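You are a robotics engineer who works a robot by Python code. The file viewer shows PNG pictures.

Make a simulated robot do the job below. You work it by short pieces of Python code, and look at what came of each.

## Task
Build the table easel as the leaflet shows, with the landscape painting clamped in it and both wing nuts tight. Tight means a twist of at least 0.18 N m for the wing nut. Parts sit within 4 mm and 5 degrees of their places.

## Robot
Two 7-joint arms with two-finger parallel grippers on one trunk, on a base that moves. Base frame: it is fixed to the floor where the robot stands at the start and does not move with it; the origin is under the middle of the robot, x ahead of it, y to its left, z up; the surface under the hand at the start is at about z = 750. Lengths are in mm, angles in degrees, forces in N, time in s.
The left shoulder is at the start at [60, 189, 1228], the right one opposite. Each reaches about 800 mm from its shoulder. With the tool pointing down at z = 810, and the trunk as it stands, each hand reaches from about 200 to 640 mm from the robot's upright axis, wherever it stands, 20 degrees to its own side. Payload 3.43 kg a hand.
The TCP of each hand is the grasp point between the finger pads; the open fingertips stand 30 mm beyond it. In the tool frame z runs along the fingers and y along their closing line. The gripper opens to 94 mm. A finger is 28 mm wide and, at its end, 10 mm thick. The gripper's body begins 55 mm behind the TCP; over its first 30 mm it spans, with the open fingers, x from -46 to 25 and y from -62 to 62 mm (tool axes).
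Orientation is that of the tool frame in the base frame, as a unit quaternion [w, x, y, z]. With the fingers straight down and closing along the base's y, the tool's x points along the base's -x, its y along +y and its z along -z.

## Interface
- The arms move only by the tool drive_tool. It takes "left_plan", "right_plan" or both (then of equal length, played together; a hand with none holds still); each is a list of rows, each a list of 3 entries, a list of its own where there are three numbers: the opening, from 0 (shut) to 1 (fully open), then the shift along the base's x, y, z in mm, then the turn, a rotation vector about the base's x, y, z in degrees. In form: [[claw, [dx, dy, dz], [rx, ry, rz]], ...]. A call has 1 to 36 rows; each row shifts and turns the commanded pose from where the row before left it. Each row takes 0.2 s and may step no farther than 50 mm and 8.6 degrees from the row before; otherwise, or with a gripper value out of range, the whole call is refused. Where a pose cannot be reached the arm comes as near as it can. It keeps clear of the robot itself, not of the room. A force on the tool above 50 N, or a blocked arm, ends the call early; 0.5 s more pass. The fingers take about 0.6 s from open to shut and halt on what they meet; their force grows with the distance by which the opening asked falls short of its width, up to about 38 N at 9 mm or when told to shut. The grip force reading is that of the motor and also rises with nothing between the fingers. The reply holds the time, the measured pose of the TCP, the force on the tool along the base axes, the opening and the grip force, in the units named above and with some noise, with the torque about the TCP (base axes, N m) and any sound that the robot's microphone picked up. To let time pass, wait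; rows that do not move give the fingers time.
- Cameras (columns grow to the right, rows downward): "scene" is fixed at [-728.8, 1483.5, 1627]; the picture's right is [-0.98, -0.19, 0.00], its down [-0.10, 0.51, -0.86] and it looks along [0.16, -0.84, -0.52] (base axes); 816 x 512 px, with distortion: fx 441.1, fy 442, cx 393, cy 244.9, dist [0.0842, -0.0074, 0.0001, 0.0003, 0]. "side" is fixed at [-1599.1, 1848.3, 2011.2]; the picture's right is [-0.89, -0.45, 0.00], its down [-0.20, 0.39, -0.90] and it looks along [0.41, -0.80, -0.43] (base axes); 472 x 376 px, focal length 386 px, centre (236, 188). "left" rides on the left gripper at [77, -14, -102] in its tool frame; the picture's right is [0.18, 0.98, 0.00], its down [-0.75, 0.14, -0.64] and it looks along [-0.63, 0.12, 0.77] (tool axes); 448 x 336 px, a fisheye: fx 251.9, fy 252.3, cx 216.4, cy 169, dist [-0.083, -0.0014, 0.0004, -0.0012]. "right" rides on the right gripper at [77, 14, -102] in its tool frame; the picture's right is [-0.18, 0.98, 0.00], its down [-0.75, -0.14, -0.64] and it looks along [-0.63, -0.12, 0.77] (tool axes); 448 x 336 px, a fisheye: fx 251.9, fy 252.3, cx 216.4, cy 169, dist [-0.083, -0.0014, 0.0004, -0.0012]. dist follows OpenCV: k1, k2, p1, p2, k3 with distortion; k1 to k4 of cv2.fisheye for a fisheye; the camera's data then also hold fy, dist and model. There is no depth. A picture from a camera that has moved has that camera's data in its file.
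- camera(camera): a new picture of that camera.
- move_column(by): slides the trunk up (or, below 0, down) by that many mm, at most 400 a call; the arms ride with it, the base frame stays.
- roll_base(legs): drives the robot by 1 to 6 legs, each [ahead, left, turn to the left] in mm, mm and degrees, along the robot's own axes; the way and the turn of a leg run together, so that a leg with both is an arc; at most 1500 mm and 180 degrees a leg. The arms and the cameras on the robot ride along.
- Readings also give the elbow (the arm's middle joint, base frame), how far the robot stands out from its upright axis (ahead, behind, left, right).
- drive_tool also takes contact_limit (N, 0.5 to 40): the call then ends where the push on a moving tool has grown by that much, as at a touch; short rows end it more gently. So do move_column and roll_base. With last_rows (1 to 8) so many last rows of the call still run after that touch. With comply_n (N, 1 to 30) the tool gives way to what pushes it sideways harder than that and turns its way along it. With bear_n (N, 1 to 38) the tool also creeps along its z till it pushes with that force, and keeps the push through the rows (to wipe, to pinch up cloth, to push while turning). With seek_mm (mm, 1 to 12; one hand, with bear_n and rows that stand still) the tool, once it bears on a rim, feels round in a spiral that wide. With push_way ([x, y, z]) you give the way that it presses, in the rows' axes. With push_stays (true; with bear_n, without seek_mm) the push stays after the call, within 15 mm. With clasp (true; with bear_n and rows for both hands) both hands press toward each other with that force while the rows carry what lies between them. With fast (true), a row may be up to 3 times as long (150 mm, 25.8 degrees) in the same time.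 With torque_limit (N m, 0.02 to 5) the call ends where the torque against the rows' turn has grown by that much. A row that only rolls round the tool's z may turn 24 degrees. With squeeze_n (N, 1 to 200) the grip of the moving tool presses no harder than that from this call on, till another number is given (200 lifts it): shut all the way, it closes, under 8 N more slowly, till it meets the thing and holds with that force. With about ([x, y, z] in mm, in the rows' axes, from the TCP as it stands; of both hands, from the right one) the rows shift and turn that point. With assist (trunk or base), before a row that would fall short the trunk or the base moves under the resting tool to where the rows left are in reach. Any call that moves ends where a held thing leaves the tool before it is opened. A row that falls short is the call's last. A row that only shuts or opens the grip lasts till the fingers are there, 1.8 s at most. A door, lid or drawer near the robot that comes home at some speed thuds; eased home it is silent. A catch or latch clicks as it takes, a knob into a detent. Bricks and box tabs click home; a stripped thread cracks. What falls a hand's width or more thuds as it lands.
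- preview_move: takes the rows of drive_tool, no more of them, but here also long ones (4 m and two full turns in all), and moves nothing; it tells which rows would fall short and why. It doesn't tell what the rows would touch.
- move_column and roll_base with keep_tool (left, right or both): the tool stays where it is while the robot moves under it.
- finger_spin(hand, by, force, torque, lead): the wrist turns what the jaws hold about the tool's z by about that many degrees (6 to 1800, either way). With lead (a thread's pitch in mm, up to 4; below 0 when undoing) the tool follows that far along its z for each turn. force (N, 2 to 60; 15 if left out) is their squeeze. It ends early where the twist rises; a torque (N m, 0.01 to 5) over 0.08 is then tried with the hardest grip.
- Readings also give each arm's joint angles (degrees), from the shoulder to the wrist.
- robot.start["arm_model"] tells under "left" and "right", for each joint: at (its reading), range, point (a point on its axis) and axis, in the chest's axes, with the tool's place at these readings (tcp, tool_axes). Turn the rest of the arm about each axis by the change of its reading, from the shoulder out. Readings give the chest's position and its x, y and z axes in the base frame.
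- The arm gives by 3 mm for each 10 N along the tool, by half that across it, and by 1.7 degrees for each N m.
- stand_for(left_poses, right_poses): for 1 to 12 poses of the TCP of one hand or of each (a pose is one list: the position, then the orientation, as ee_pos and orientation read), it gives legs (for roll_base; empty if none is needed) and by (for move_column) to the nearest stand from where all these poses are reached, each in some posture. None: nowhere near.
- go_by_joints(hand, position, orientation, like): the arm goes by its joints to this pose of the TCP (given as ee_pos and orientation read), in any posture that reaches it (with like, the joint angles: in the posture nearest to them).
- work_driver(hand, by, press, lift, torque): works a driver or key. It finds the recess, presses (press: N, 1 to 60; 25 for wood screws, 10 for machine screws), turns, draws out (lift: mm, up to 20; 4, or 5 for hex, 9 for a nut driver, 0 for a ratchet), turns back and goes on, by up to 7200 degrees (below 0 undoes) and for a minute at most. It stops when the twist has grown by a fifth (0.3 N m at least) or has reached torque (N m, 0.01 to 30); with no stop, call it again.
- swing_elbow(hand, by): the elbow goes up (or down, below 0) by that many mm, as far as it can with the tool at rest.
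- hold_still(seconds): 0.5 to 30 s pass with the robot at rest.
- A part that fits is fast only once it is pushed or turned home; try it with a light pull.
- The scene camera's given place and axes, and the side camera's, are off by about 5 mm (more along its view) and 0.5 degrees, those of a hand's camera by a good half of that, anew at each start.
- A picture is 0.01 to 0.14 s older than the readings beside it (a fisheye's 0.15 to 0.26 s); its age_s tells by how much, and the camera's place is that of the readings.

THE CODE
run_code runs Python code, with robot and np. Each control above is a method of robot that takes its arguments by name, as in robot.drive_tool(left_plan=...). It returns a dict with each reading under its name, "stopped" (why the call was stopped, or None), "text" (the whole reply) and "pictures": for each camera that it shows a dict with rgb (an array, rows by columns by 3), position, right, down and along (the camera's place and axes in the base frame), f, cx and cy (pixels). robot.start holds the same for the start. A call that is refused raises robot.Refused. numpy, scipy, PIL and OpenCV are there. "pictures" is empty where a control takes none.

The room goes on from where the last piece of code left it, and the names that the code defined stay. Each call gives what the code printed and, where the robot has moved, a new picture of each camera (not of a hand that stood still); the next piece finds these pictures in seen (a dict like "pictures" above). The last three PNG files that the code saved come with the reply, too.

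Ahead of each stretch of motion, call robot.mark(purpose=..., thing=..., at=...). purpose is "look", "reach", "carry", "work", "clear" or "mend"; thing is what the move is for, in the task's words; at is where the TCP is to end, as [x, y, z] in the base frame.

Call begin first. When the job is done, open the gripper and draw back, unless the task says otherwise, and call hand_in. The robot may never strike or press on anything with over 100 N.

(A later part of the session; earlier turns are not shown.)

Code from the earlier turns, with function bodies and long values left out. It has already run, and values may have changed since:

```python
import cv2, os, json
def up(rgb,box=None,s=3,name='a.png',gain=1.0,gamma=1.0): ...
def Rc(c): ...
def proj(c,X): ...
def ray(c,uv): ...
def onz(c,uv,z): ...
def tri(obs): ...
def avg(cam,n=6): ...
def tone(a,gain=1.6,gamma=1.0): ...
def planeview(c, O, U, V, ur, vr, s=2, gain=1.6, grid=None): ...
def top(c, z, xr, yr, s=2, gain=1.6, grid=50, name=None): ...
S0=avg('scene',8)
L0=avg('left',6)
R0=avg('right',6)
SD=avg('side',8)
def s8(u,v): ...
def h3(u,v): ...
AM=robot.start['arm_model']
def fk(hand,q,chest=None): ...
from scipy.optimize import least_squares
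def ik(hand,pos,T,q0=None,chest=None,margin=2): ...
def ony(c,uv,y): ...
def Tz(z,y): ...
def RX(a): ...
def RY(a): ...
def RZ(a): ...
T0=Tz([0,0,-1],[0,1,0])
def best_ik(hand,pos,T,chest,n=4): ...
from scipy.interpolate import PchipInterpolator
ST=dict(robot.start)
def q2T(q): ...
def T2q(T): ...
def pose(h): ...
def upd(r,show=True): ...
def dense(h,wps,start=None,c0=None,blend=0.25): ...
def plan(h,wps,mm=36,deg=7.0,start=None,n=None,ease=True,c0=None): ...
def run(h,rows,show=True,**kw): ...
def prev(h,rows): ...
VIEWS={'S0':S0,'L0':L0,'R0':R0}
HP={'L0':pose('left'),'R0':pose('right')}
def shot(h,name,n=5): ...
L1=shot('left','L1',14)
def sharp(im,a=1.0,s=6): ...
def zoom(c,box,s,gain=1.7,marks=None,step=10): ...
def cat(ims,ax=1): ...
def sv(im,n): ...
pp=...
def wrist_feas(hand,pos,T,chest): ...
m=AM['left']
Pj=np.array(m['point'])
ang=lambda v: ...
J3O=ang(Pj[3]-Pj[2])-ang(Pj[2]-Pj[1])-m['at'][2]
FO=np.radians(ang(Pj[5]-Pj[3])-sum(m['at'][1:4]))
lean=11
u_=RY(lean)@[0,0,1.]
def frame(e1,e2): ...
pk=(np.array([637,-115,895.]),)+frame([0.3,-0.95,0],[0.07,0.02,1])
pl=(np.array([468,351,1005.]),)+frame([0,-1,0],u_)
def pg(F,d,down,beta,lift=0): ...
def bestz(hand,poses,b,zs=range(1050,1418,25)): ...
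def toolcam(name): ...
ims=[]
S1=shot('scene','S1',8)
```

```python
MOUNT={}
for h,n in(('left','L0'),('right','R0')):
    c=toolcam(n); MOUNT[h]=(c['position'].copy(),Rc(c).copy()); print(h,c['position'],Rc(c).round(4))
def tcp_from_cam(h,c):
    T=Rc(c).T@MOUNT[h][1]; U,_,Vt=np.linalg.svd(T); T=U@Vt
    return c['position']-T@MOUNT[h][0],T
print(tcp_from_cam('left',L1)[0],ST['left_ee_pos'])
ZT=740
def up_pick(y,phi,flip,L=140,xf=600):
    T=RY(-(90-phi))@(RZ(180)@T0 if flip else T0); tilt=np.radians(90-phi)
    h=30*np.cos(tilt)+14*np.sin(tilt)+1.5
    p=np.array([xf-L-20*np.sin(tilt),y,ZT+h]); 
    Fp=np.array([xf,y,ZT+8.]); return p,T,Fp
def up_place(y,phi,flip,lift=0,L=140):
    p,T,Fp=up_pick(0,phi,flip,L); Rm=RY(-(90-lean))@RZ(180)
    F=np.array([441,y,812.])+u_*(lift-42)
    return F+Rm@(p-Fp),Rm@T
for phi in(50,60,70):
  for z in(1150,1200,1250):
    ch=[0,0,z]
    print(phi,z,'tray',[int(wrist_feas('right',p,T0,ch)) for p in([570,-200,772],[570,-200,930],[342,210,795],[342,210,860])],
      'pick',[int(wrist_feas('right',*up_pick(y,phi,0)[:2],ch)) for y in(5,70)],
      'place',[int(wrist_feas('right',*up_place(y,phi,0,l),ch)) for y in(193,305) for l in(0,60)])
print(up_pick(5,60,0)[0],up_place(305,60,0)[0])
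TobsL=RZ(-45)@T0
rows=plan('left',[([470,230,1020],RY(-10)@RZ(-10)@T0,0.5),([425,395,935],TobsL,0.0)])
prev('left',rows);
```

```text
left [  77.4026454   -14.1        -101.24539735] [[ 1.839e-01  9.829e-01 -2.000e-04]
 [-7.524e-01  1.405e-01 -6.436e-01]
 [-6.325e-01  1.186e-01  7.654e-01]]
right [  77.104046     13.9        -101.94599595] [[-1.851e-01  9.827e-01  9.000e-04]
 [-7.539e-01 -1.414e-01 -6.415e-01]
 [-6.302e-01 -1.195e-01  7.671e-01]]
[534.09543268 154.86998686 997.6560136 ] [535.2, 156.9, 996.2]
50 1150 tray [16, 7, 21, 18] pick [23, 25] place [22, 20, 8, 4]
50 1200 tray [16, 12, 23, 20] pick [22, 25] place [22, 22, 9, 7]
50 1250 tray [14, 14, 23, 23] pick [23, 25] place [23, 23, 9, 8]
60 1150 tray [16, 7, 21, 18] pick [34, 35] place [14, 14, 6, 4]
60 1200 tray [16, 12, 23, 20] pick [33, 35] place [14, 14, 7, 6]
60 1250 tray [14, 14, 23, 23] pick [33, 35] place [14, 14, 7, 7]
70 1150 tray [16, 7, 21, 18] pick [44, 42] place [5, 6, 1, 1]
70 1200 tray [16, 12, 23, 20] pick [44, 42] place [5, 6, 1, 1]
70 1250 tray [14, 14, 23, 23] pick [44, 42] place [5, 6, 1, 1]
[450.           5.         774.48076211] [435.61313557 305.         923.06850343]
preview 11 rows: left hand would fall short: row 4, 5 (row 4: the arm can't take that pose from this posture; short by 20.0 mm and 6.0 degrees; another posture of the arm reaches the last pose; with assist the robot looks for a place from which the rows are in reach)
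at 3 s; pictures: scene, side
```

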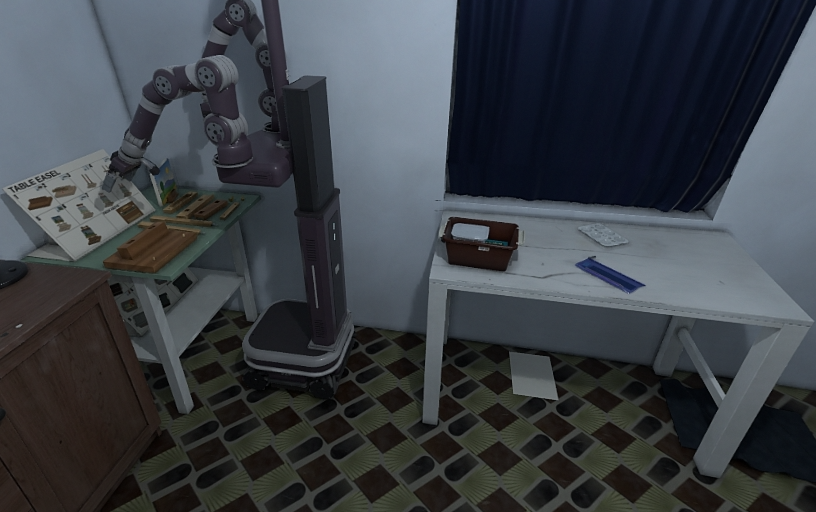

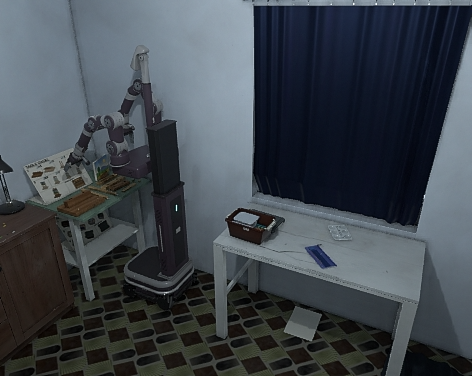

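```python
def avg(cam,n=6):
    cs=[robot.camera(camera=cam)['pictures'][cam] for i in range(n)]
    c=dict(cs[-1]); c['rgb']=np.mean([x['rgb'].astype(np.float32) for x in cs],0)
    c['position']=np.mean([x['position'] for x in cs],0); c['pos_sd']=np.std([x['position'] for x in cs],0)
    R=np.mean([Rc(x) for x in cs],0); U,_,Vt=np.linalg.svd(R); R=U@Vt
    c['right'],c['down'],c['along']=R
    return c
c=avg('left',8); print(c['position'],c['pos_sd'],L1['position']); print(robot.camera(camera='right')['text'])
# nominal mounts
r_=np.array([0.1845,0.9828,0]); a_=np.array([-0.6308,0.1184,0.7669]); a_-=r_*(a_@r_)/(r_@r_); r_/=np.linalg.norm(r_); a_/=np.linalg.norm(a_)
ML=np.array([r_,np.cross(a_,r_),a_]); MR=ML*np.array([[-1,1,-1],[1,-1,1],[1,-1,1]])
MOUNT={'left':(np.array([77.1,-14,-102.]),ML),'right':(np.array([77.1,14,-102.]),MR)}
print(ML.round(4),MR.round(4))
def jpath(h,qs,n=12):
    ch=np.array(ST['chest position']); qs=np.array(qs,float); t=np.linspace(0,len(qs)-1,n+1)
    Q=PchipInterpolator(np.arange(len(qs)),qs)(t)
    return [fk(h,q,ch)[:2] for q in Q]
q0=np.array(ST['left_joint angles']); ch=np.array(ST['chest position'])
PARK=np.array([385,430,1015.]); TP=RX(-8)@RZ(-90)@T0
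q1,e1,e2=ik('left',PARK,TP,[35,20,30,90,0,40,100],ch); print(q1.round(),e1,e2, wrist_feas('left',PARK,TP,ch))
for p,T in jpath('left',[q0,q1],8): print(p.round(),T[:,2].round(2),T[:,0].round(2))
wps=[(p,T) for p,T in jpath('left',[q0,q1],10)[1:-1]]+[(PARK,TP)]
rows=plan('left',wps); prev('left',rows);
```

```text
[ 410.7  140.5 1029.4] [5.68434189e-14 0.00000000e+00 2.27373675e-13] [ 410.7  140.5 1029.4]
taken
[[ 0.1845  0.9828  0.    ]
 [-0.7537  0.1415 -0.6418]
 [-0.6308  0.1184  0.7669]] [[-0.1845  0.9828 -0.    ]
 [-0.7537 -0.1415 -0.6418]
 [-0.6308 -0.1184  0.7669]]
[ 44.  47. -12. 126.  56.  17. 170.] 18.777411739329043 17.465126644561384 16.45988882565669
[533. 156. 998.] [ 0.62 -0.   -0.78] [-0.78 -0.   -0.62]
[ 534.  211. 1000.] [ 0.56  0.08 -0.83] [-0.67 -0.54 -0.51]
[ 523.  262. 1001.] [ 0.47  0.14 -0.87] [-0.29 -0.91 -0.3 ]
[ 503.  306. 1001.] [ 0.38  0.16 -0.91] [ 0.22 -0.97 -0.08]
[ 477.  342. 1000.] [ 0.3   0.14 -0.94] [ 0.69 -0.71  0.12]
[ 449.  369. 1000.] [ 0.24  0.09 -0.97] [ 0.95 -0.21  0.22]
[ 422.  390. 1001.] [ 0.22  0.03 -0.97] [0.91 0.36 0.22]
[ 397.  407. 1002.] [ 0.24 -0.03 -0.97] [0.57 0.82 0.11]
[ 373.  423. 1002.] [ 0.29 -0.06 -0.96] [ 0.04  1.   -0.05]
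Traceback (most recent call last):
  File "code13", line 24, in <module>
    rows=plan('left',wps); prev('left',rows);
                           ~~~~^^^^^^^^^^^^^
  File "code6", line 51, in prev
    r=robot.preview_move(**{h+'_plan':rows}); print('preview',len(rows),'rows:',r['text'][:700]); return r
Refused: the rows must be a list of 1 to 36 entries
at 3 s; pictures: none, as the robot has not moved
```

```python
def ik2(h,pos,T,ch=None,q0=None):
    ch=np.array(ST['chest position']) if ch is None else np.array(ch,float)
    sg=1 if h=='left' else -1
    W=np.array(pos)-205*T[:,2]-ch-[58.6,189*sg,0]; az=np.degrees(np.arctan2(W[1],W[0]))
    best=None
    starts=([q0] if q0 is not None else [])+[[sg*az,25,25,90,j5,35,j7] for j7 in(0,-120,120) for j5 in (0,70,-70)]
    for s in starts:
        r=ik(h,np.array(pos,float),T,s,ch)
        if best is None or r[1]+r[2]<best[1]+best[2]: best=r
        if r[1]+r[2]<0.3: break
    return best
def ok(h,rows):
    r=robot.preview_move(**{h+'_plan':rows}); t=r['text']; print('preview',len(rows),'rows:',t[:600]); return 'short' not in t or 'no row' in t.lower()
q1,e1,e2=ik2('left',PARK,TP); print(q1.round(),e1,e2)
J=jpath('left',[q0,q1],8)
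for p,T in J: print(p.round(),T[:,2].round(2),T[:,0].round(2))
rows=plan('left',J[1:-1]+[(PARK,TP)]); r=prev('left',rows); print(r.keys())
```

```text
[  40.   30.   29.   84.    9.   43. -137.] 0.0001510165247180704 0.0002600173656609798
[533. 156. 998.] [ 0.62 -0.   -0.78] [-0.78 -0.   -0.62]
[ 538.  217. 1003.] [ 0.57  0.13 -0.81] [-0.81  0.2  -0.55]
[ 529.  275. 1006.] [ 0.48  0.24 -0.84] [-0.85  0.38 -0.38]
[ 510.  325. 1006.] [ 0.37  0.3  -0.88] [-0.84  0.52 -0.17]
[ 483.  366. 1005.] [ 0.24  0.3  -0.92] [-0.76  0.64  0.01]
[ 454.  395. 1005.] [ 0.12  0.25 -0.96] [-0.63  0.77  0.12]
[ 426.  413. 1006.] [ 0.03  0.15 -0.99] [-0.44  0.89  0.12]
[ 402.  424. 1009.] [-0.01  0.01 -1.  ] [-0.23  0.97  0.01]
[ 385.  430. 1015.] [-0.   -0.14 -0.99] [-0.    0.99 -0.14]
preview 18 rows: every row is in reach
dict_keys(['stopped', 'text', 'every row is in reach', 'pictures'])
at 3 s; pictures: scene, side
```

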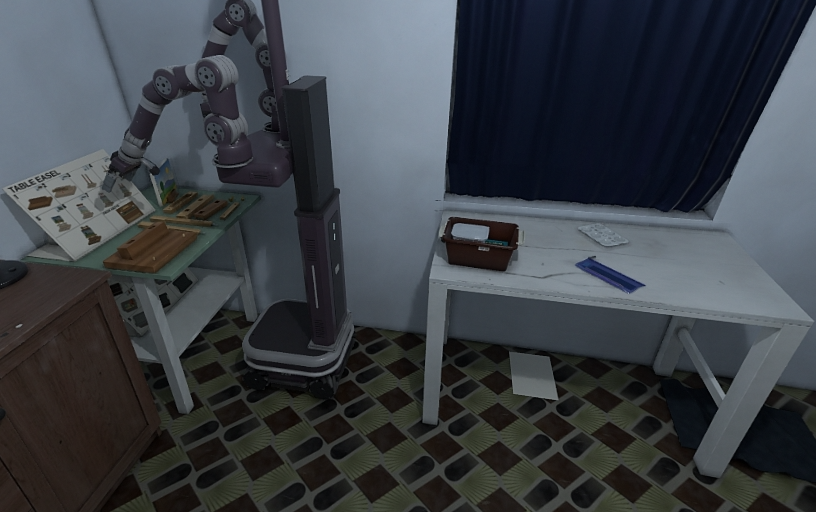

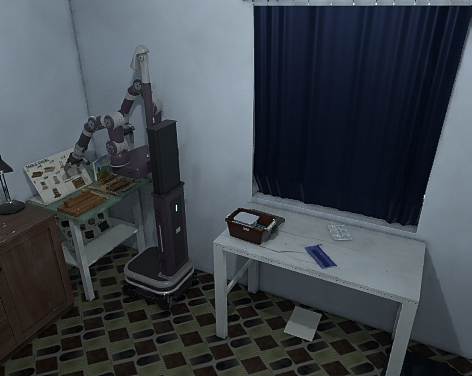

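```python
def ok(h,rows):
    r=robot.preview_move(**{h+'_plan':rows}); t=r['text']; good='every row is in reach' in t
    print('preview',len(rows),'rows:',t[:600]); return good
print('lamp base',tri([(L1,(396,116)),(L0,(343,182))]))
lh=tri([(SD,(4,164)),(L0,(446,255))]); print('lamp head',lh)
print('cab top',tri([(S0,(110.5,272)),(L0,(350,66))]))
if np.linalg.norm(lh[0][:2]-[385,520])>220 and ok('left',rows):
    robot.mark(purpose='clear',thing='leaflet',at=PARK.tolist())
    run('left',rows)
    L2=shot('left','L2',8); up(L2['rgb'],None,3,'a.png',1.6)
```

```text
lamp base (array([718.32141918, 568.74723071, 781.2528912 ]), [array([ 5. , -1.7]), array([-3.9,  3.5])])
lamp head (array([ 548.65861794,  599.50293275, 1149.0300729 ]), [array([1.1, 1.9]), array([0.1, 6.7])])
cab top (array([415.81568276, 447.53837941, 780.03534634]), [array([0.1, 0. ]), array([0. , 0.2])])
at 3 s; pictures: none, as the robot has not moved
```

```python
umin=1e9
for p,T in J:
    pts_=[p+T@v for v in ([0,0,30],[100,0,-110],[0,62,-70],[0,-62,-70],[0,0,-205])]
    umin=min(umin,proj(S0,pts_)[:,0].min())
print('leftmost column of the hand',umin,'lamp',proj(S0,lh[0]))
if umin>35 and ok('left',rows):
    robot.mark(purpose='clear',thing='leaflet',at=PARK.tolist())
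    run('left',rows)
    L2=shot('left','L2',8); up(L2['rgb'],None,3,'a.png',1.6)
```

```text
leftmost column of the hand 52.13073637170493 lamp [[-33.33945208 180.77010321]]
preview 18 rows: every row is in reach
t 7.0 stopped: None
  left [382.9, 426.8, 1013.7] [0.05, 0.705, 0.706, -0.05] F [0.1, -0.6, 0.2] M [0.03, 0.02, 0.0] open 94.0 g 0.1 q [39.6, 45.5, -3.5, 105.9, 10.2, 37.7, -137.9]
  chest [1.7, 1.1, 1221.8] robot [-3.8, -1.2, 0.0]
  > left joints allow a turn about the tool's z of: [30.0, -310.0]
at 7 s; pictures: scene, left, side, a.png
```

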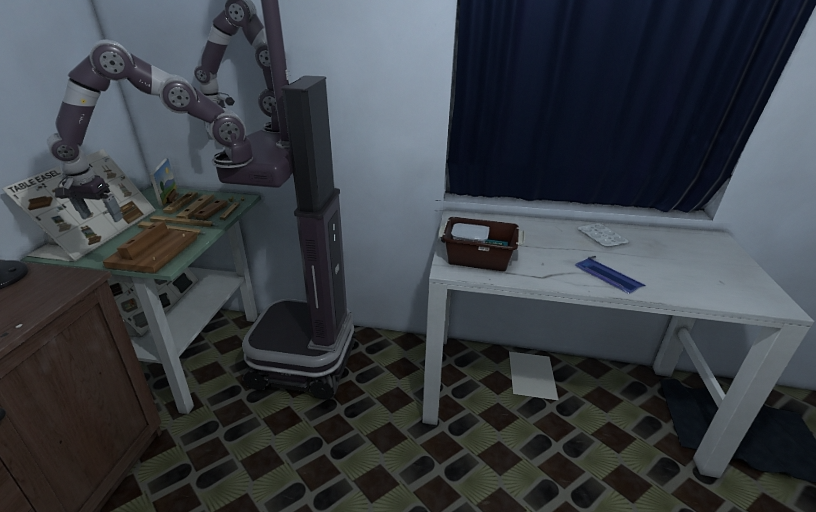

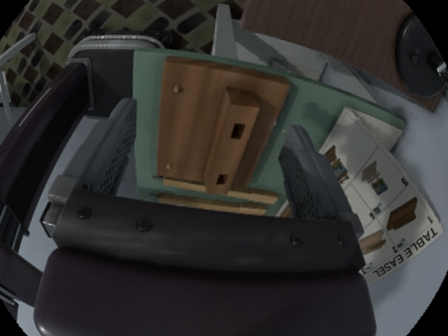

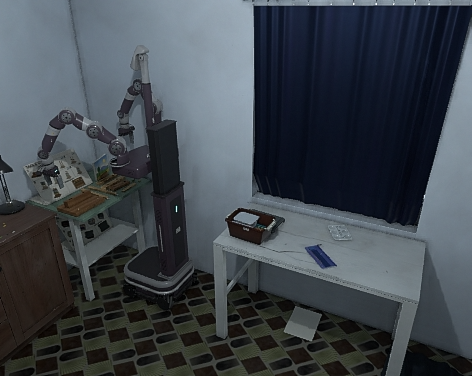

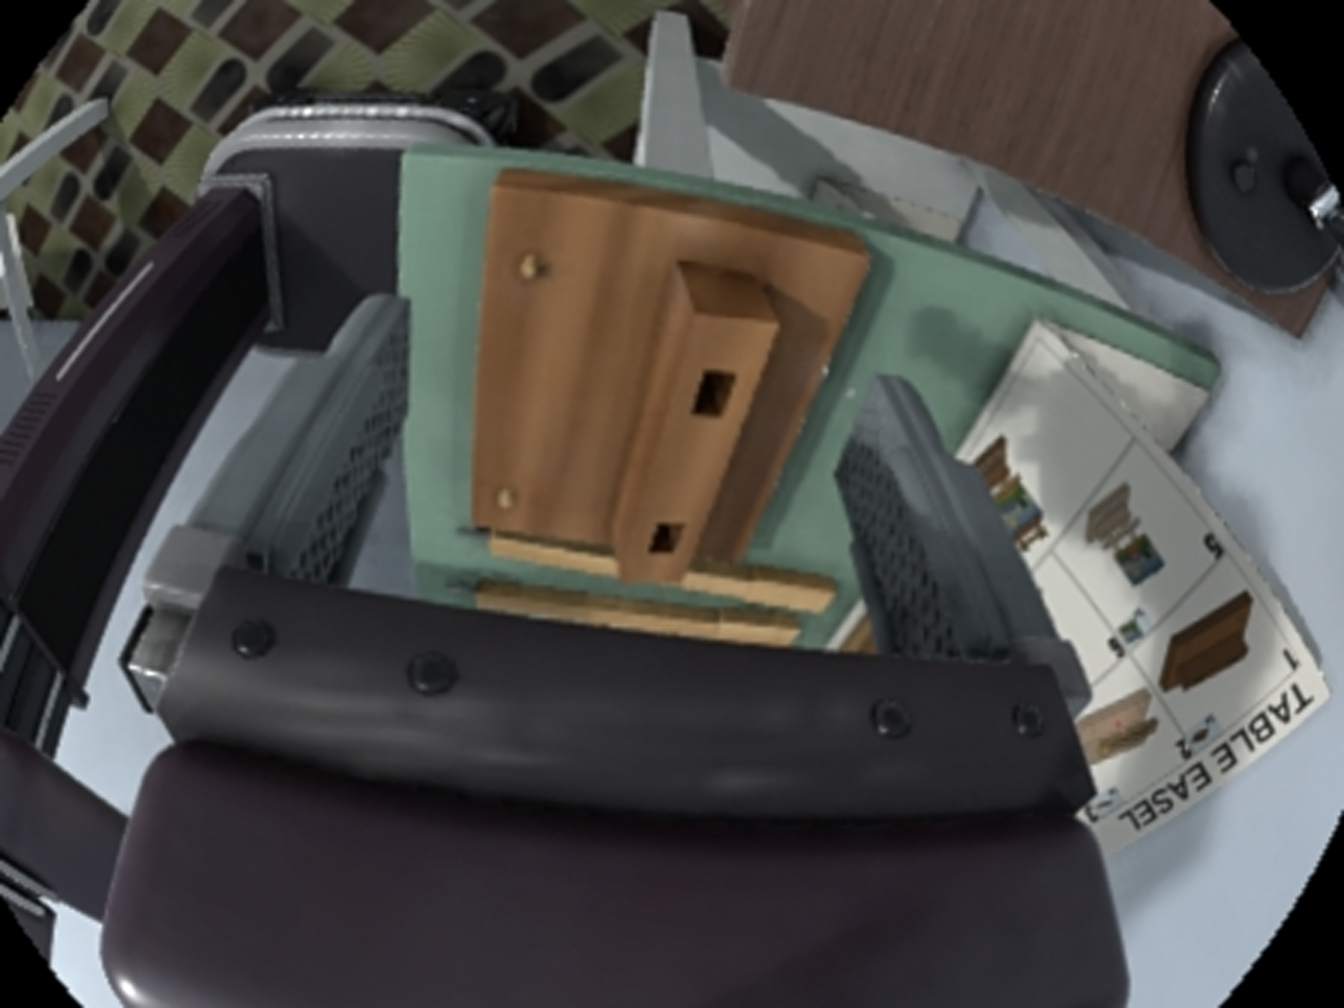

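```python
def pose(h):
    c=robot.camera(camera=h)['pictures'][h]; return tcp_from_cam(h,c)
def shot(h,name,n=6):
    c=avg(h,n); VIEWS[name]=c; c['cam']=h
    if h in('left','right'): HP[name]=tcp_from_cam(h,c)
    return c
for n,h in(('L0','left'),('L1','left'),('L2','left'),('R0','right')):
    VIEWS[n]['cam']=h; HP[n]=tcp_from_cam(h,VIEWS[n])
for n in('S0','S1'): VIEWS[n]['cam']='scene'
print(pose('right')[0],ST['right_ee_pos'],pose('left')[0],ST['left_ee_pos'])
T90=RZ(90)@T0
rows=plan('right',[([555,-200,895],T90,0.62)])
if ok('right',rows):
    robot.mark(purpose='reach',thing='tray',at=[555,-200,895])
    run('right',rows)
    R1=shot('right','R1',8); up(R1['rgb'],None,3,'a.png',1.6); print(HP['R1'][0])
```

```text
[ 310.5950974  -161.34290898 1106.38740389] [311.4, -162.3, 1107.6] [ 382.72828021  427.8927789  1013.30502684] [382.9, 426.8, 1013.7]
preview 14 rows: every row is in reach
t 10.9 stopped: None
  right [553.9, -199.4, 894.0] [0.001, -0.705, 0.709, 0.002] F [0.2, 0.3, 0.3] M [0.02, 0.02, 0.0] open 57.7 g 0.1 q [1.4, 62.6, 15.8, 65.3, 0.3, 36.3, -91.4]
  chest [2.2, 0.3, 1225.5] robot [-3.8, -1.2, 0.0]
  > right joints allow a turn about the tool's z of: [260.0, -80.0]
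[ 553.70388634 -198.98733756  894.08933337]
at 11 s; pictures: scene, right, side, a.png
```

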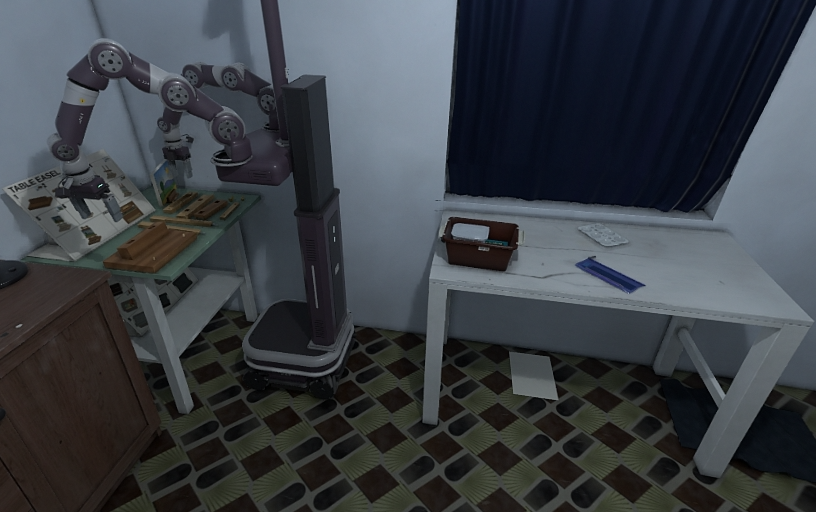

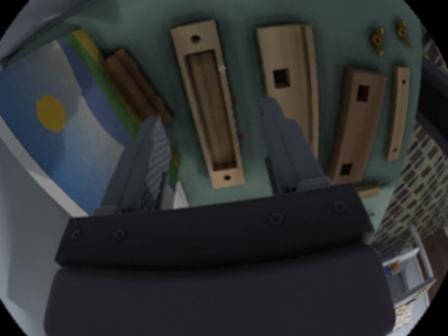

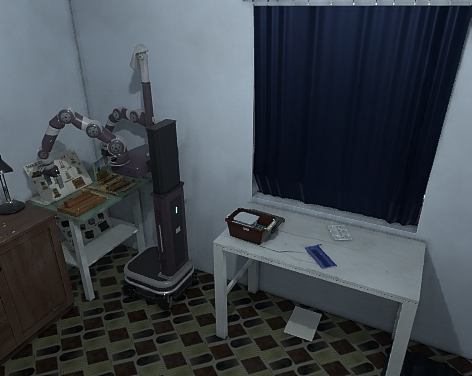

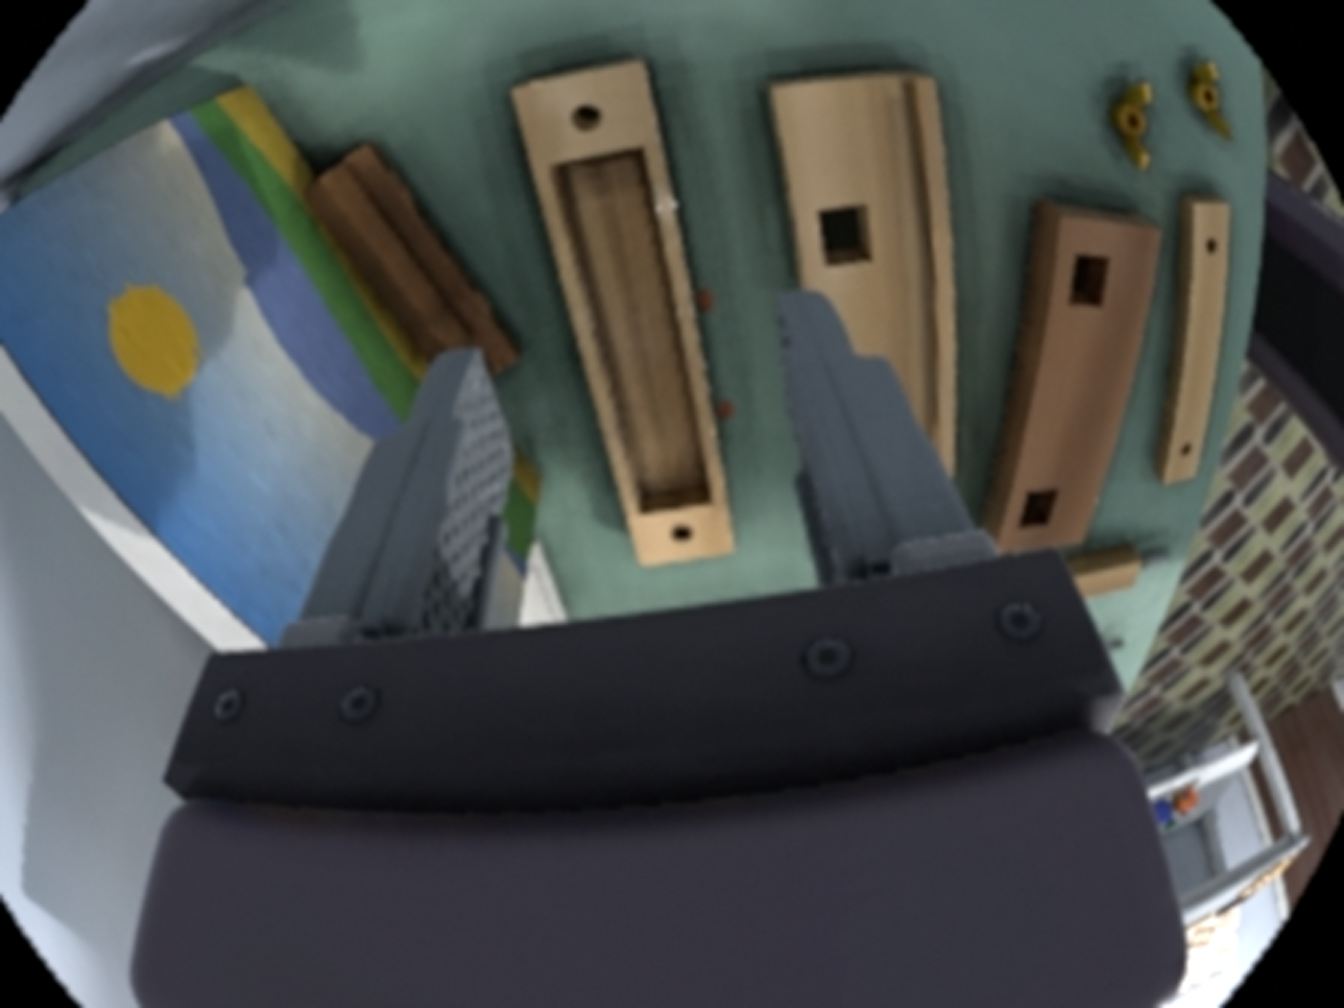

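```python
from scipy.ndimage import map_coordinates, gaussian_filter
PR={}; PV={}   # priors and values
def par(n,v,s,reset=False):
    if n not in PV or reset: PV[n]=float(v); PR[n]=(float(v),float(s))
for cam,sp,sr in(('left',3,0.35),('right',3,0.35),('scene',6,0.5)):
    for i,k in enumerate('xyz'): par(f'{cam}.t{k}',0,sp); par(f'{cam}.r{k}',0,sr)
def regview(n):
    if VIEWS[n]['cam']!='scene':
        for k in 'xyz': par(f'{n}.t{k}',0,0.4); par(f'{n}.r{k}',0,0.1)
def rv(v):
    v=np.radians(v); th=np.sqrt(v@v)
    if th<1e-12: return np.eye(3)
    k=v/th; K=np.array([[0,-k[2],k[1]],[k[2],0,-k[0]],[-k[1],k[0],0]]); return np.eye(3)+np.sin(th)*K+(1-np.cos(th))*K@K
def g3(p,pre): return np.array([p[pre+'x'],p[pre+'y'],p[pre+'z']])
def toolpose(n,p=None):
    p=PV if p is None else p; t,T=HP[n]
    if n+'.tx' not in p: return t,T
    return t+g3(p,n+'.t'),rv(g3(p,n+'.r'))@T
def campose(n,p):
    v=VIEWS[n]; h=v['cam']
    if h=='scene': return v['position']+g3(p,'scene.t'),Rc(v)@rv(g3(p,'scene.r')).T
    t,T=toolpose(n,p); return t+T@(MOUNT[h][0]+g3(p,h+'.t')),MOUNT[h][1]@rv(g3(p,h+'.r')).T@T.T
def cal(n,p=None):
    p=PV if p is None else p; c=dict(VIEWS[n]); c['position'],R=campose(n,p); c['right'],c['down'],c['along']=R; return c
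def camray(n,uv):
    c=dict(VIEWS[n]); c['right'],c['down'],c['along']=np.eye(3); return ray(c,uv)
def blob(n,uv,r=4,sign=-1,ch=None):
    im=VIEWS[n]['rgb'].astype(float); g=im.mean(2) if ch is None else im@np.array(ch,float)
    u,v=uv
    for it in range(4):
        o=np.arange(-r,r+.01,0.25); U,V=np.meshgrid(o,o); m=np.hypot(U,V)<=r
        w=sign*map_coordinates(g,[v+V,u+U],order=3,mode='nearest'); ring=m&(np.hypot(U,V)>r-0.8)
        lo=np.median(w[ring]); hi=w[m].max(); w=np.clip(w-(lo+0.35*(hi-lo)),0,0.3*(hi-lo))*m
        u+=(w*U).sum()/w.sum(); v+=(w*V).sum()/w.sum()
    return (u,v)
PO=[]  # (view, fn(p)->X, ray in camera, sigma px, label)
def addpt(n,fn,uv,s,label): regview(n); PO.append((n,fn,camray(n,uv),s,label,uv))
EO={}  # (view,part,edge)->(rays,weights)
def residuals(p,views=None,info=None):
    cp={}; out=[]; G={}
    def C(n):
        if n not in cp: cp[n]=campose(n,p)
        return cp[n]
    for n,fn,r,s,label,uv in PO:
        if views and n not in views: continue
        c,R=C(n); d=R@(fn(p)-c); d/=np.sqrt(d@d); e=(d-r)*VIEWS[n]['f']; out.append(e/s)
        if info is not None: info.append((n,label,round(float(np.linalg.norm(e)),2)))
    for (n,part,ei),(rays,w) in EO.items():
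        if views and n not in views: continue
        if part not in G: G[part]=MODELS[part](p)['edges']
        c,R=C(n); A,B=G[part][ei][:2]; a=A-c; b=B-c
        nn=R@np.array([a[1]*b[2]-a[2]*b[1],a[2]*b[0]-a[0]*b[2],a[0]*b[1]-a[1]*b[0]]); nn/=np.sqrt(nn@nn)
        e=rays@nn*VIEWS[n]['f']; out.append(e*w)
        if info is not None: info.append((n,part+':'+str(ei),round(float(e.mean()),2)))
    return np.concatenate(out)
SD_={}
def solve(names=None,views=None,nfev=25):
    names=list(PV) if names is None else names
    m=np.array([PR[k][0] for k in names]); s=np.array([PR[k][1] for k in names])
    def f(x):
        p=dict(PV); p.update(zip(names,x)); r=residuals(p,views)
        r=np.sign(r)*np.sqrt(4*np.log1p(r*r/4))
        return np.r_[r,(x-m)/s]
    r=least_squares(f,np.array([PV[k] for k in names]),max_nfev=nfev,x_scale='jac',ftol=1e-5)
    PV.update(zip(names,r.x)); SD_.update(zip(names,np.sqrt(np.diag(np.linalg.inv(r.jac.T@r.jac))))); return r.cost
def show(*pre):
    for q in pre: print(q,' '.join(f"{k[len(q)+1:]}={PV[k]:.2f}({SD_.get(k,0):.1f})" for k in PV if k.startswith(q+'.')))
def freept(name,X):
    for k,x in zip('xyz',X): par(f'{name}.{k}',x,200)
    return lambda p,name=name: g3(p,name+'.')
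F={'trayL':{'R1':(681,533,5),'R0':(830,440,4),'L0':(253,260,3.5)},
'trayR':{'R1':(585,117,7),'R0':(601,475,3.5),'L0':(92,261,3)},
'capL':{'R1':(1186,450,3.5),'R0':(798,93,3.5)},'capR':{'R1':(1211,245,3.5),'R0':(619,128,3.5)},
'ledgeL':{'R0':(815,344,7.5),'L0':(250,155,7.5)},'ledgeR':{'R1':(845,236,14),'R0':(656,372,7.5),'L0':(136,168,6)},
'clampL':{'R1':(1038,508,9),'R0':(838,237,8),'L0':(278,46,7.5)},'clampR':{'R1':(1089,280,11),'R0':(661,243,8),'L0':(154,51,7)},
'sockL':{'R0':(1269,301,5.5),'L0':(857,178,12),'L2':(713,394,11)},'sockR':{'R0':(1181,299,7),'L0':(657,131,12),'L2':(666,538,8.5)},
'red1':{'R1':(705,300,5),'R0':(699,419,3),'L0':(167,222,2.5)},'red2':{'R1':(725,410,4.5),'R0':(768,408,3),'L0':(217,219,2.5)},
'white':{'R0':(1092,366,3),'L0':(733,273,3.5),'L2':(851,393,3.5)}}
SC={'trayL':s8(634,467),'capL':s8(1076,518),'capR':s8(1165,432),'ledgeL':s8(776,481),'ledgeR':s8(882,398),'clampL':s8(896,496),'clampR':s8(1016,413),'sockL':s8(328,733),'sockR':s8(495,617)}
for k,o in F.items():
    ob=[]
    for n,(u,v,r) in o.items():
        uv=h3(u,v)
        b=blob(n,uv,r,1,[1,-1,0]) if k.startswith('red') else blob(n,uv,r,1 if k=='white' else -1)
        if np.hypot(b[0]-uv[0],b[1]-uv[1])>1.0: print('moved',k,n,np.round(np.array(b)-uv,1)); b=uv
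        ob.append((n,b))
    fn=freept(k,tri([(VIEWS[n],b) for n,b in ob])[0])
    for n,b in ob: addpt(n,fn,b,0.3,k)
    if k in SC: addpt('S0',fn,SC[k],0.4,k)
print(solve()); show('left','right','scene',*F)
info=[]; residuals(PV,info=info); print([i for i in info if i[2]>0.4])
```

```text
moved red1 R0 [0.3 4.6]
moved red1 L0 [0.1 4.8]
moved red2 R0 [-0.9  0.7]
moved red2 L0 [-0.8  2.8]
moved white R0 [-3.1  5.8]
35.84970739527078
left tx=2.06(1.6) rx=-0.53(0.2) ty=1.05(1.7) ry=0.18(0.2) tz=-1.49(2.3) rz=-0.07(0.2)
right tx=-3.41(1.6) rx=-0.34(0.2) ty=3.45(1.5) ry=0.03(0.2) tz=1.17(2.2) rz=-0.13(0.2)
scene tx=0.53(5.6) rx=-0.23(0.2) ty=-1.96(4.9) ry=-0.17(0.3) tz=-0.17(5.5) rz=-0.18(0.2)
trayL x=559.87(0.9) y=-68.55(0.9) z=765.61(2.5)
trayR x=560.43(1.1) y=-238.26(1.2) z=765.19(2.8)
capL x=306.08(0.9) y=-65.24(1.0) z=759.78(2.4)
capR x=313.06(1.1) y=-174.57(1.0) z=759.61(2.4)
ledgeL x=481.35(1.0) y=-74.46(0.9) z=760.88(2.6)
ledgeR x=485.31(1.0) y=-183.67(1.0) z=760.76(2.5)
clampL x=401.39(0.8) y=-54.18(0.9) z=769.40(2.3)
clampR x=390.63(0.9) y=-163.40(1.0) z=769.38(2.4)
sockL x=436.71(0.7) y=302.57(0.8) z=824.07(2.3)
sockR x=435.28(0.7) y=192.55(0.8) z=824.47(2.3)
red1 x=535.65(0.9) y=-161.11(1.0) z=748.70(2.6)
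red2 x=535.28(0.9) y=-111.69(0.9) z=746.68(2.5)
white x=577.44(1.2) y=211.55(1.1) z=676.22(2.8)
[('S0', 'clampL', 0.46), ('R0', 'red2', 0.58), ('L0', 'white', 29.63), ('L2', 'white', 1.68)]
at 11 s; pictures: none, as the robot has not moved
```

```python
PO[:]=[o for o in PO if o[4]!='white']
for k in 'xyz': PV.pop('white.'+k); PR.pop('white.'+k)
solve()
def boxE(O,R,lo,hi,skip=()):
    lo=np.array(lo,float); hi=np.array(hi,float); E=[]
    for ax in range(3):
        i,j=(ax+1)%3,(ax+2)%3
        for si in(0,1):
            for sj in(0,1):
                a=lo.copy(); a[i]=(lo,hi)[si][i]; a[j]=(lo,hi)[sj][j]; b=a.copy(); b[ax]=hi[ax]
                bottom=(ax!=2 and a[2]==lo[2])
                E.append((O+R@a,O+R@b,0.25 if bottom else 1.0))
    return E
def rectE(O,R,c,ha,hb,w=1.0):
    q=[O+R@np.array([c[0]+sa*ha,c[1]+sb*hb,c[2]]) for sa,sb in((-1,-1),(1,-1),(1,1),(-1,1))]
    return [(q[i],q[(i+1)%4],w) for i in range(4)]
def ringE(O,R,c,r,n=10,w=1.0):
    r=r*1.02; q=[O+R@np.array([c[0]+r*np.cos(a),c[1]+r*np.sin(a),c[2]]) for a in np.arange(n)*2*np.pi/n]
    return [(q[i],q[(i+1)%n],w) for i in range(n)]
def rz(a): return rv(np.array([0,0,a]))
def ry(a): return rv(np.array([0,a,0]))
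FR={}  # part -> function p -> (O,R) ; local x back, y left, z up
def flat(name): return lambda p:(np.array([p[name+'.x'],p[name+'.y'],p['table.z']]),rz(p[name+'.yaw']))
def mk(boxes,extra):
    E=[]
    for b in boxes: E+=boxE(*b)
    return {'boxes':boxes,'edges':E+extra}
def m_tray(p,n='tray'):
    O,R=FR[n](p); L,W,H=p['tray.L']/2,p['tray.W']/2,p['tray.H']; s=p['base.pegs']/2
    return mk([(O,R,[-W,-L,0],[W,L,H])],rectE(O,R,[0,0,H],p['tray.pw']/2,p['tray.pl']/2)+ringE(O,R,[0,s,H],p['tray.r'])+ringE(O,R,[0,-s,H],p['tray.r']))
def m_ledge(p,n='ledge'):
    O,R=FR[n](p); L,H=p['ledge.L']/2,p['ledge.H']; s=p['base.s']/2; f=p['ledge.f']
    return mk([(O,R,[-f+p['ledge.lw'],-L,0],[p['ledge.b'],L,H]),(O,R,[-f,-L,0],[-f+p['ledge.lw'],L,p['ledge.lh']])],
      rectE(O,R,[0,s,H],p['ledge.hx']/2,p['ledge.hy']/2)+rectE(O,R,[0,-s,H],p['ledge.hx']/2,p['ledge.hy']/2))
def m_clamp(p,n='clamp'):
    O,R=FR[n](p); L,H=p['clamp.L']/2,p['clamp.H']; s=p['base.s']/2
    return mk([(O,R,[-p['clamp.f'],-L,0],[p['clamp.b'],L,H])],rectE(O,R,[0,s,H],p['clamp.hx']/2,p['clamp.hy']/2)+rectE(O,R,[0,-s,H],p['clamp.hx']/2,p['clamp.hy']/2))
def m_cap(p,n='cap'):
    O,R=FR[n](p); L,W,H=p['cap.L']/2,p['cap.W']/2,p['cap.H']; s=p['base.s']/2
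    return mk([(O,R,[-W,-L,0],[W,L,H])],ringE(O,R,[0,s,H],p['cap.r'],8)+ringE(O,R,[0,-s,H],p['cap.r'],8))
def m_up(p,n):
    # origin: middle of foot end; local z along the upright, x across its thickness, y across its width
    O,R=FR[n](p); t=p['up.t']/2; fw=p['up.fw']/2; sw=p['up.sw']/2
    bs=[(O,R,[-t,-fw,0],[t,fw,p['up.fl']]),(O,R,[-t,-sw,p['up.fl']],[t,sw,p['up.L']])]
    E=[]
    for b in bs: E+=[(a,c,1.0 if min(a[2],c[2])>p['table.z']+3 or max(a[2],c[2])>p['table.z']+3 else 0.25) for a,c,w in boxE(*b)]
    return {'boxes':bs,'edges':E}
def blockF(p):
    O=np.array([p['base.x'],p['base.y'],p['base.zs']]); return O,rz(p['base.yaw'])@ry(p['base.lean'])
def m_base(p):
    O,R=blockF(p); R0_=rz(p['base.yaw']); O0=np.array([O[0],O[1],p['table.z']]); s=p['base.s']/2
    b0=(O0,R0_,[-p['base.f'],-p['base.L']/2,0],[p['base.b'],p['base.L']/2,p['base.H']])
    b1=(O,R,[-p['base.bw']/2,-p['base.bl']/2,-60],[p['base.bw']/2,p['base.bl']/2,0])
    E=boxE(*b0)+[e for e in boxE(*b1) if e[2]==1.0]
    return {'boxes':[b0,b1],'edges':E+rectE(O,R,[0,s,0],p['base.hx']/2,p['base.hy']/2)+rectE(O,R,[0,-s,0],p['base.hx']/2,p['base.hy']/2)}
def m_paint(p,n='paint'):
    O,R=FR[n](p); b=(O,R,[-p['paint.T']/2,-p['paint.W']/2,0],[p['paint.T']/2,p['paint.W']/2,p['paint.H']])
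    return {'boxes':[b],'edges':[(a,c,1.0) for a,c,w in boxE(*b)]}
for n in('tray','ledge','clamp','cap'): FR[n]=flat(n)
def lying(n): return lambda p:(np.array([p[n+'.x'],p[n+'.y'],p['table.z']+p['up.t']/2]),rz(p[n+'.yaw'])@ry(-90))
FR['upA']=lying('upA'); FR['upB']=lying('upB')
FR['paint']=lambda p:(g3(p,'paint.'),rz(p['paint.yaw'])@ry(p['paint.lean'])@rv(np.array([p['paint.roll'],0,0])))
MODELS={'tray':m_tray,'ledge':m_ledge,'clamp':m_clamp,'cap':m_cap,'upA':lambda p:m_up(p,'upA'),'upB':lambda p:m_up(p,'upB'),'base':m_base,'paint':m_paint}
def pars(pre,s=5,**kw):
    for k,v in kw.items(): par(pre+'.'+k,v,s,True)
def two(n):
    a,b=g3(PV,n+'L.'),g3(PV,n+'R.'); m=(a+b)/2; d=a-b; return dict(x=m[0],y=m[1],yaw=np.degrees(np.arctan2(-d[0],d[1])))
pars('table',z=749)
pars('tray',**two('tray'),L=199,W=39,H=16,pw=28,pl=141,r=3.7)
pars('ledge',**two('ledge'),L=217,H=11,f=37,b=15,lw=6,lh=17,hx=17,hy=21)
pars('clamp',**two('clamp'),L=158,H=20,f=37,b=15,hx=17,hy=21)
pars('cap',**two('cap'),L=150,W=26,H=10,r=3.3)
pars('up',t=15,fw=29,sw=20,fl=69,L=270)
pars('upA',x=583,y=12,yaw=0); pars('upB',x=594,y=69,yaw=-4)
pars('base',**two('sock'),zs=824,lean=11,s=110,pegs=170,f=117,b=72,L=250,H=25,bw=36,bl=190,hx=15.5,hy=29)
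pars('paint',x=655,y=-200,z=753,yaw=17,lean=4,roll=0,T=16,W=200,H=150)
VIS={}  # view -> list of parts
for n in('L0','L1','L2','R0','R1','S0','S1'): VIS[n]=list(MODELS)
OPEN={'L0':94,'L1':94,'L2':94,'R0':94,'R1':57.7}
def hit(C,X,box,shr=0.3):
    O,R,lo,hi=box; c=R.T@(C-O); x=(X-O)@R; d=x-c; lo=np.array(lo)+shr; hi=np.array(hi)-shr
    with np.errstate(divide='ignore',invalid='ignore'):
        t1=(lo-c)/d; t2=(hi-c)/d
    tn=np.minimum(t1,t2).max(1); tf=np.maximum(t1,t2).min(1)
    return (tn<tf)&(tf>0)&(tn<1)
def visible(n,X,G):
    c=cal(n); C=c['position']; okk=np.ones(len(X),bool)
    for g in G.values():
        for b in g['boxes']: okk&=~hit(C,X,b)
    uv=proj(c,X); H,W=c['rgb'].shape[:2]
    okk&=(uv[:,0]>3)&(uv[:,0]<W-4)&(uv[:,1]>3)&(uv[:,1]<H-4)
    if c['cam']!='scene':
        okk&=np.hypot(uv[:,0]-c['cx'],uv[:,1]-c['cy'])<228
        t,T=toolpose(n); x=(X-C)@T; okk&=(np.degrees(np.arctan2(-x[:,0],x[:,2]))<44.5)&(x[:,2]>0)
        o=OPEN.get(n,94)/2
        for s in(1,-1):
            for lo,hi in(([-16,o-2,-60],[16,o+13,33]),([-16,o,-60],[16,o+19,10])):
                b=(t,T,[lo[0],min(s*lo[1],s*hi[1]),lo[2]],[hi[0],max(s*lo[1],s*hi[1]),hi[2]]); okk&=~hit(C,X,b,0)
    return okk,uv
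def overlay(n,box=None,s=3,gain=1.7,parts=None,extra=None):
    c=cal(n); H,W=c['rgb'].shape[:2]; box=box or (0,0,W,H); im=zoom(c,box,s,gain,step=20)
    G={k:MODELS[k](PV) for k in (parts or VIS[n])}
    for k,g in G.items():
        for A,B,w in g['edges']:
            N=max(2,int(np.linalg.norm(proj(c,A)-proj(c,B))*s/7)); X=A+(B-A)*((np.arange(N)+.5)/N)[:,None]
            v,uv=visible(n,X,G)
            for q in uv[v]: cv2.circle(im,(int((q[0]-box[0]+.5)*s*16),int((q[1]-box[1]+.5)*s*16)),14,(255,0,0),-1,cv2.LINE_AA,4)
    if extra is not None:
        for q in proj(c,extra): cv2.drawMarker(im,(int(round((q[0]-box[0]+.5)*s)),int(round((q[1]-box[1]+.5)*s))),(0,255,255),cv2.MARKER_CROSS,9,1)
    return im
sv(overlay('R1',(0,0,448,230)),'a.png'); sv(overlay('R0',(140,0,448,215),4),'b.png'); sv(cat([overlay('L0',(0,0,340,170),3),overlay('L2',(140,45,300,220),3)],0),'c.png')
```

```text
Traceback (most recent call last):
  File "code19", line 112, in <module>
    sv(overlay('R1',(0,0,448,230)),'a.png'); sv(overlay('R0',(140,0,448,215),4),'b.png'); sv(cat([overlay('L0',(0,0,340,170),3),overlay('L2',(140,45,300,220),3)],0),'c.png')
       ~~~~~~~^^^^^^^^^^^^^^^^^^^^
  File "code19", line 103, in overlay
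    G={k:MODELS[k](PV) for k in (parts or VIS[n])}
         ~~~~~~~~~^^^^
  File "code19", line 33, in m_ledge
    O,R=FR[n](p); L,H=p['ledge.L']/2,p['ledge.H']; s=p['base.s']/2; f=p['ledge.f']
                                                     ~^^^^^^^^^^
KeyError: 'base.s'
at 11 s; pictures: none, as the robot has not moved
```

```python
par('base.s',110,5,True)
pars('base',**two('sock'),zs=824,lean=11,pegs=170,f=117,b=72,L=250,H=25,bw=36,bl=190,hx=15.5,hy=29)
sv(overlay('R1',(0,0,448,230)),'a.png'); sv(overlay('R0',(140,0,448,215),4),'b.png'); sv(cat([overlay('L0',(0,0,340,170),4),overlay('L2',(140,45,300,220),4)],0),'c.png')
```

```text
at 11 s; pictures: a.png, b.png, c.png
```

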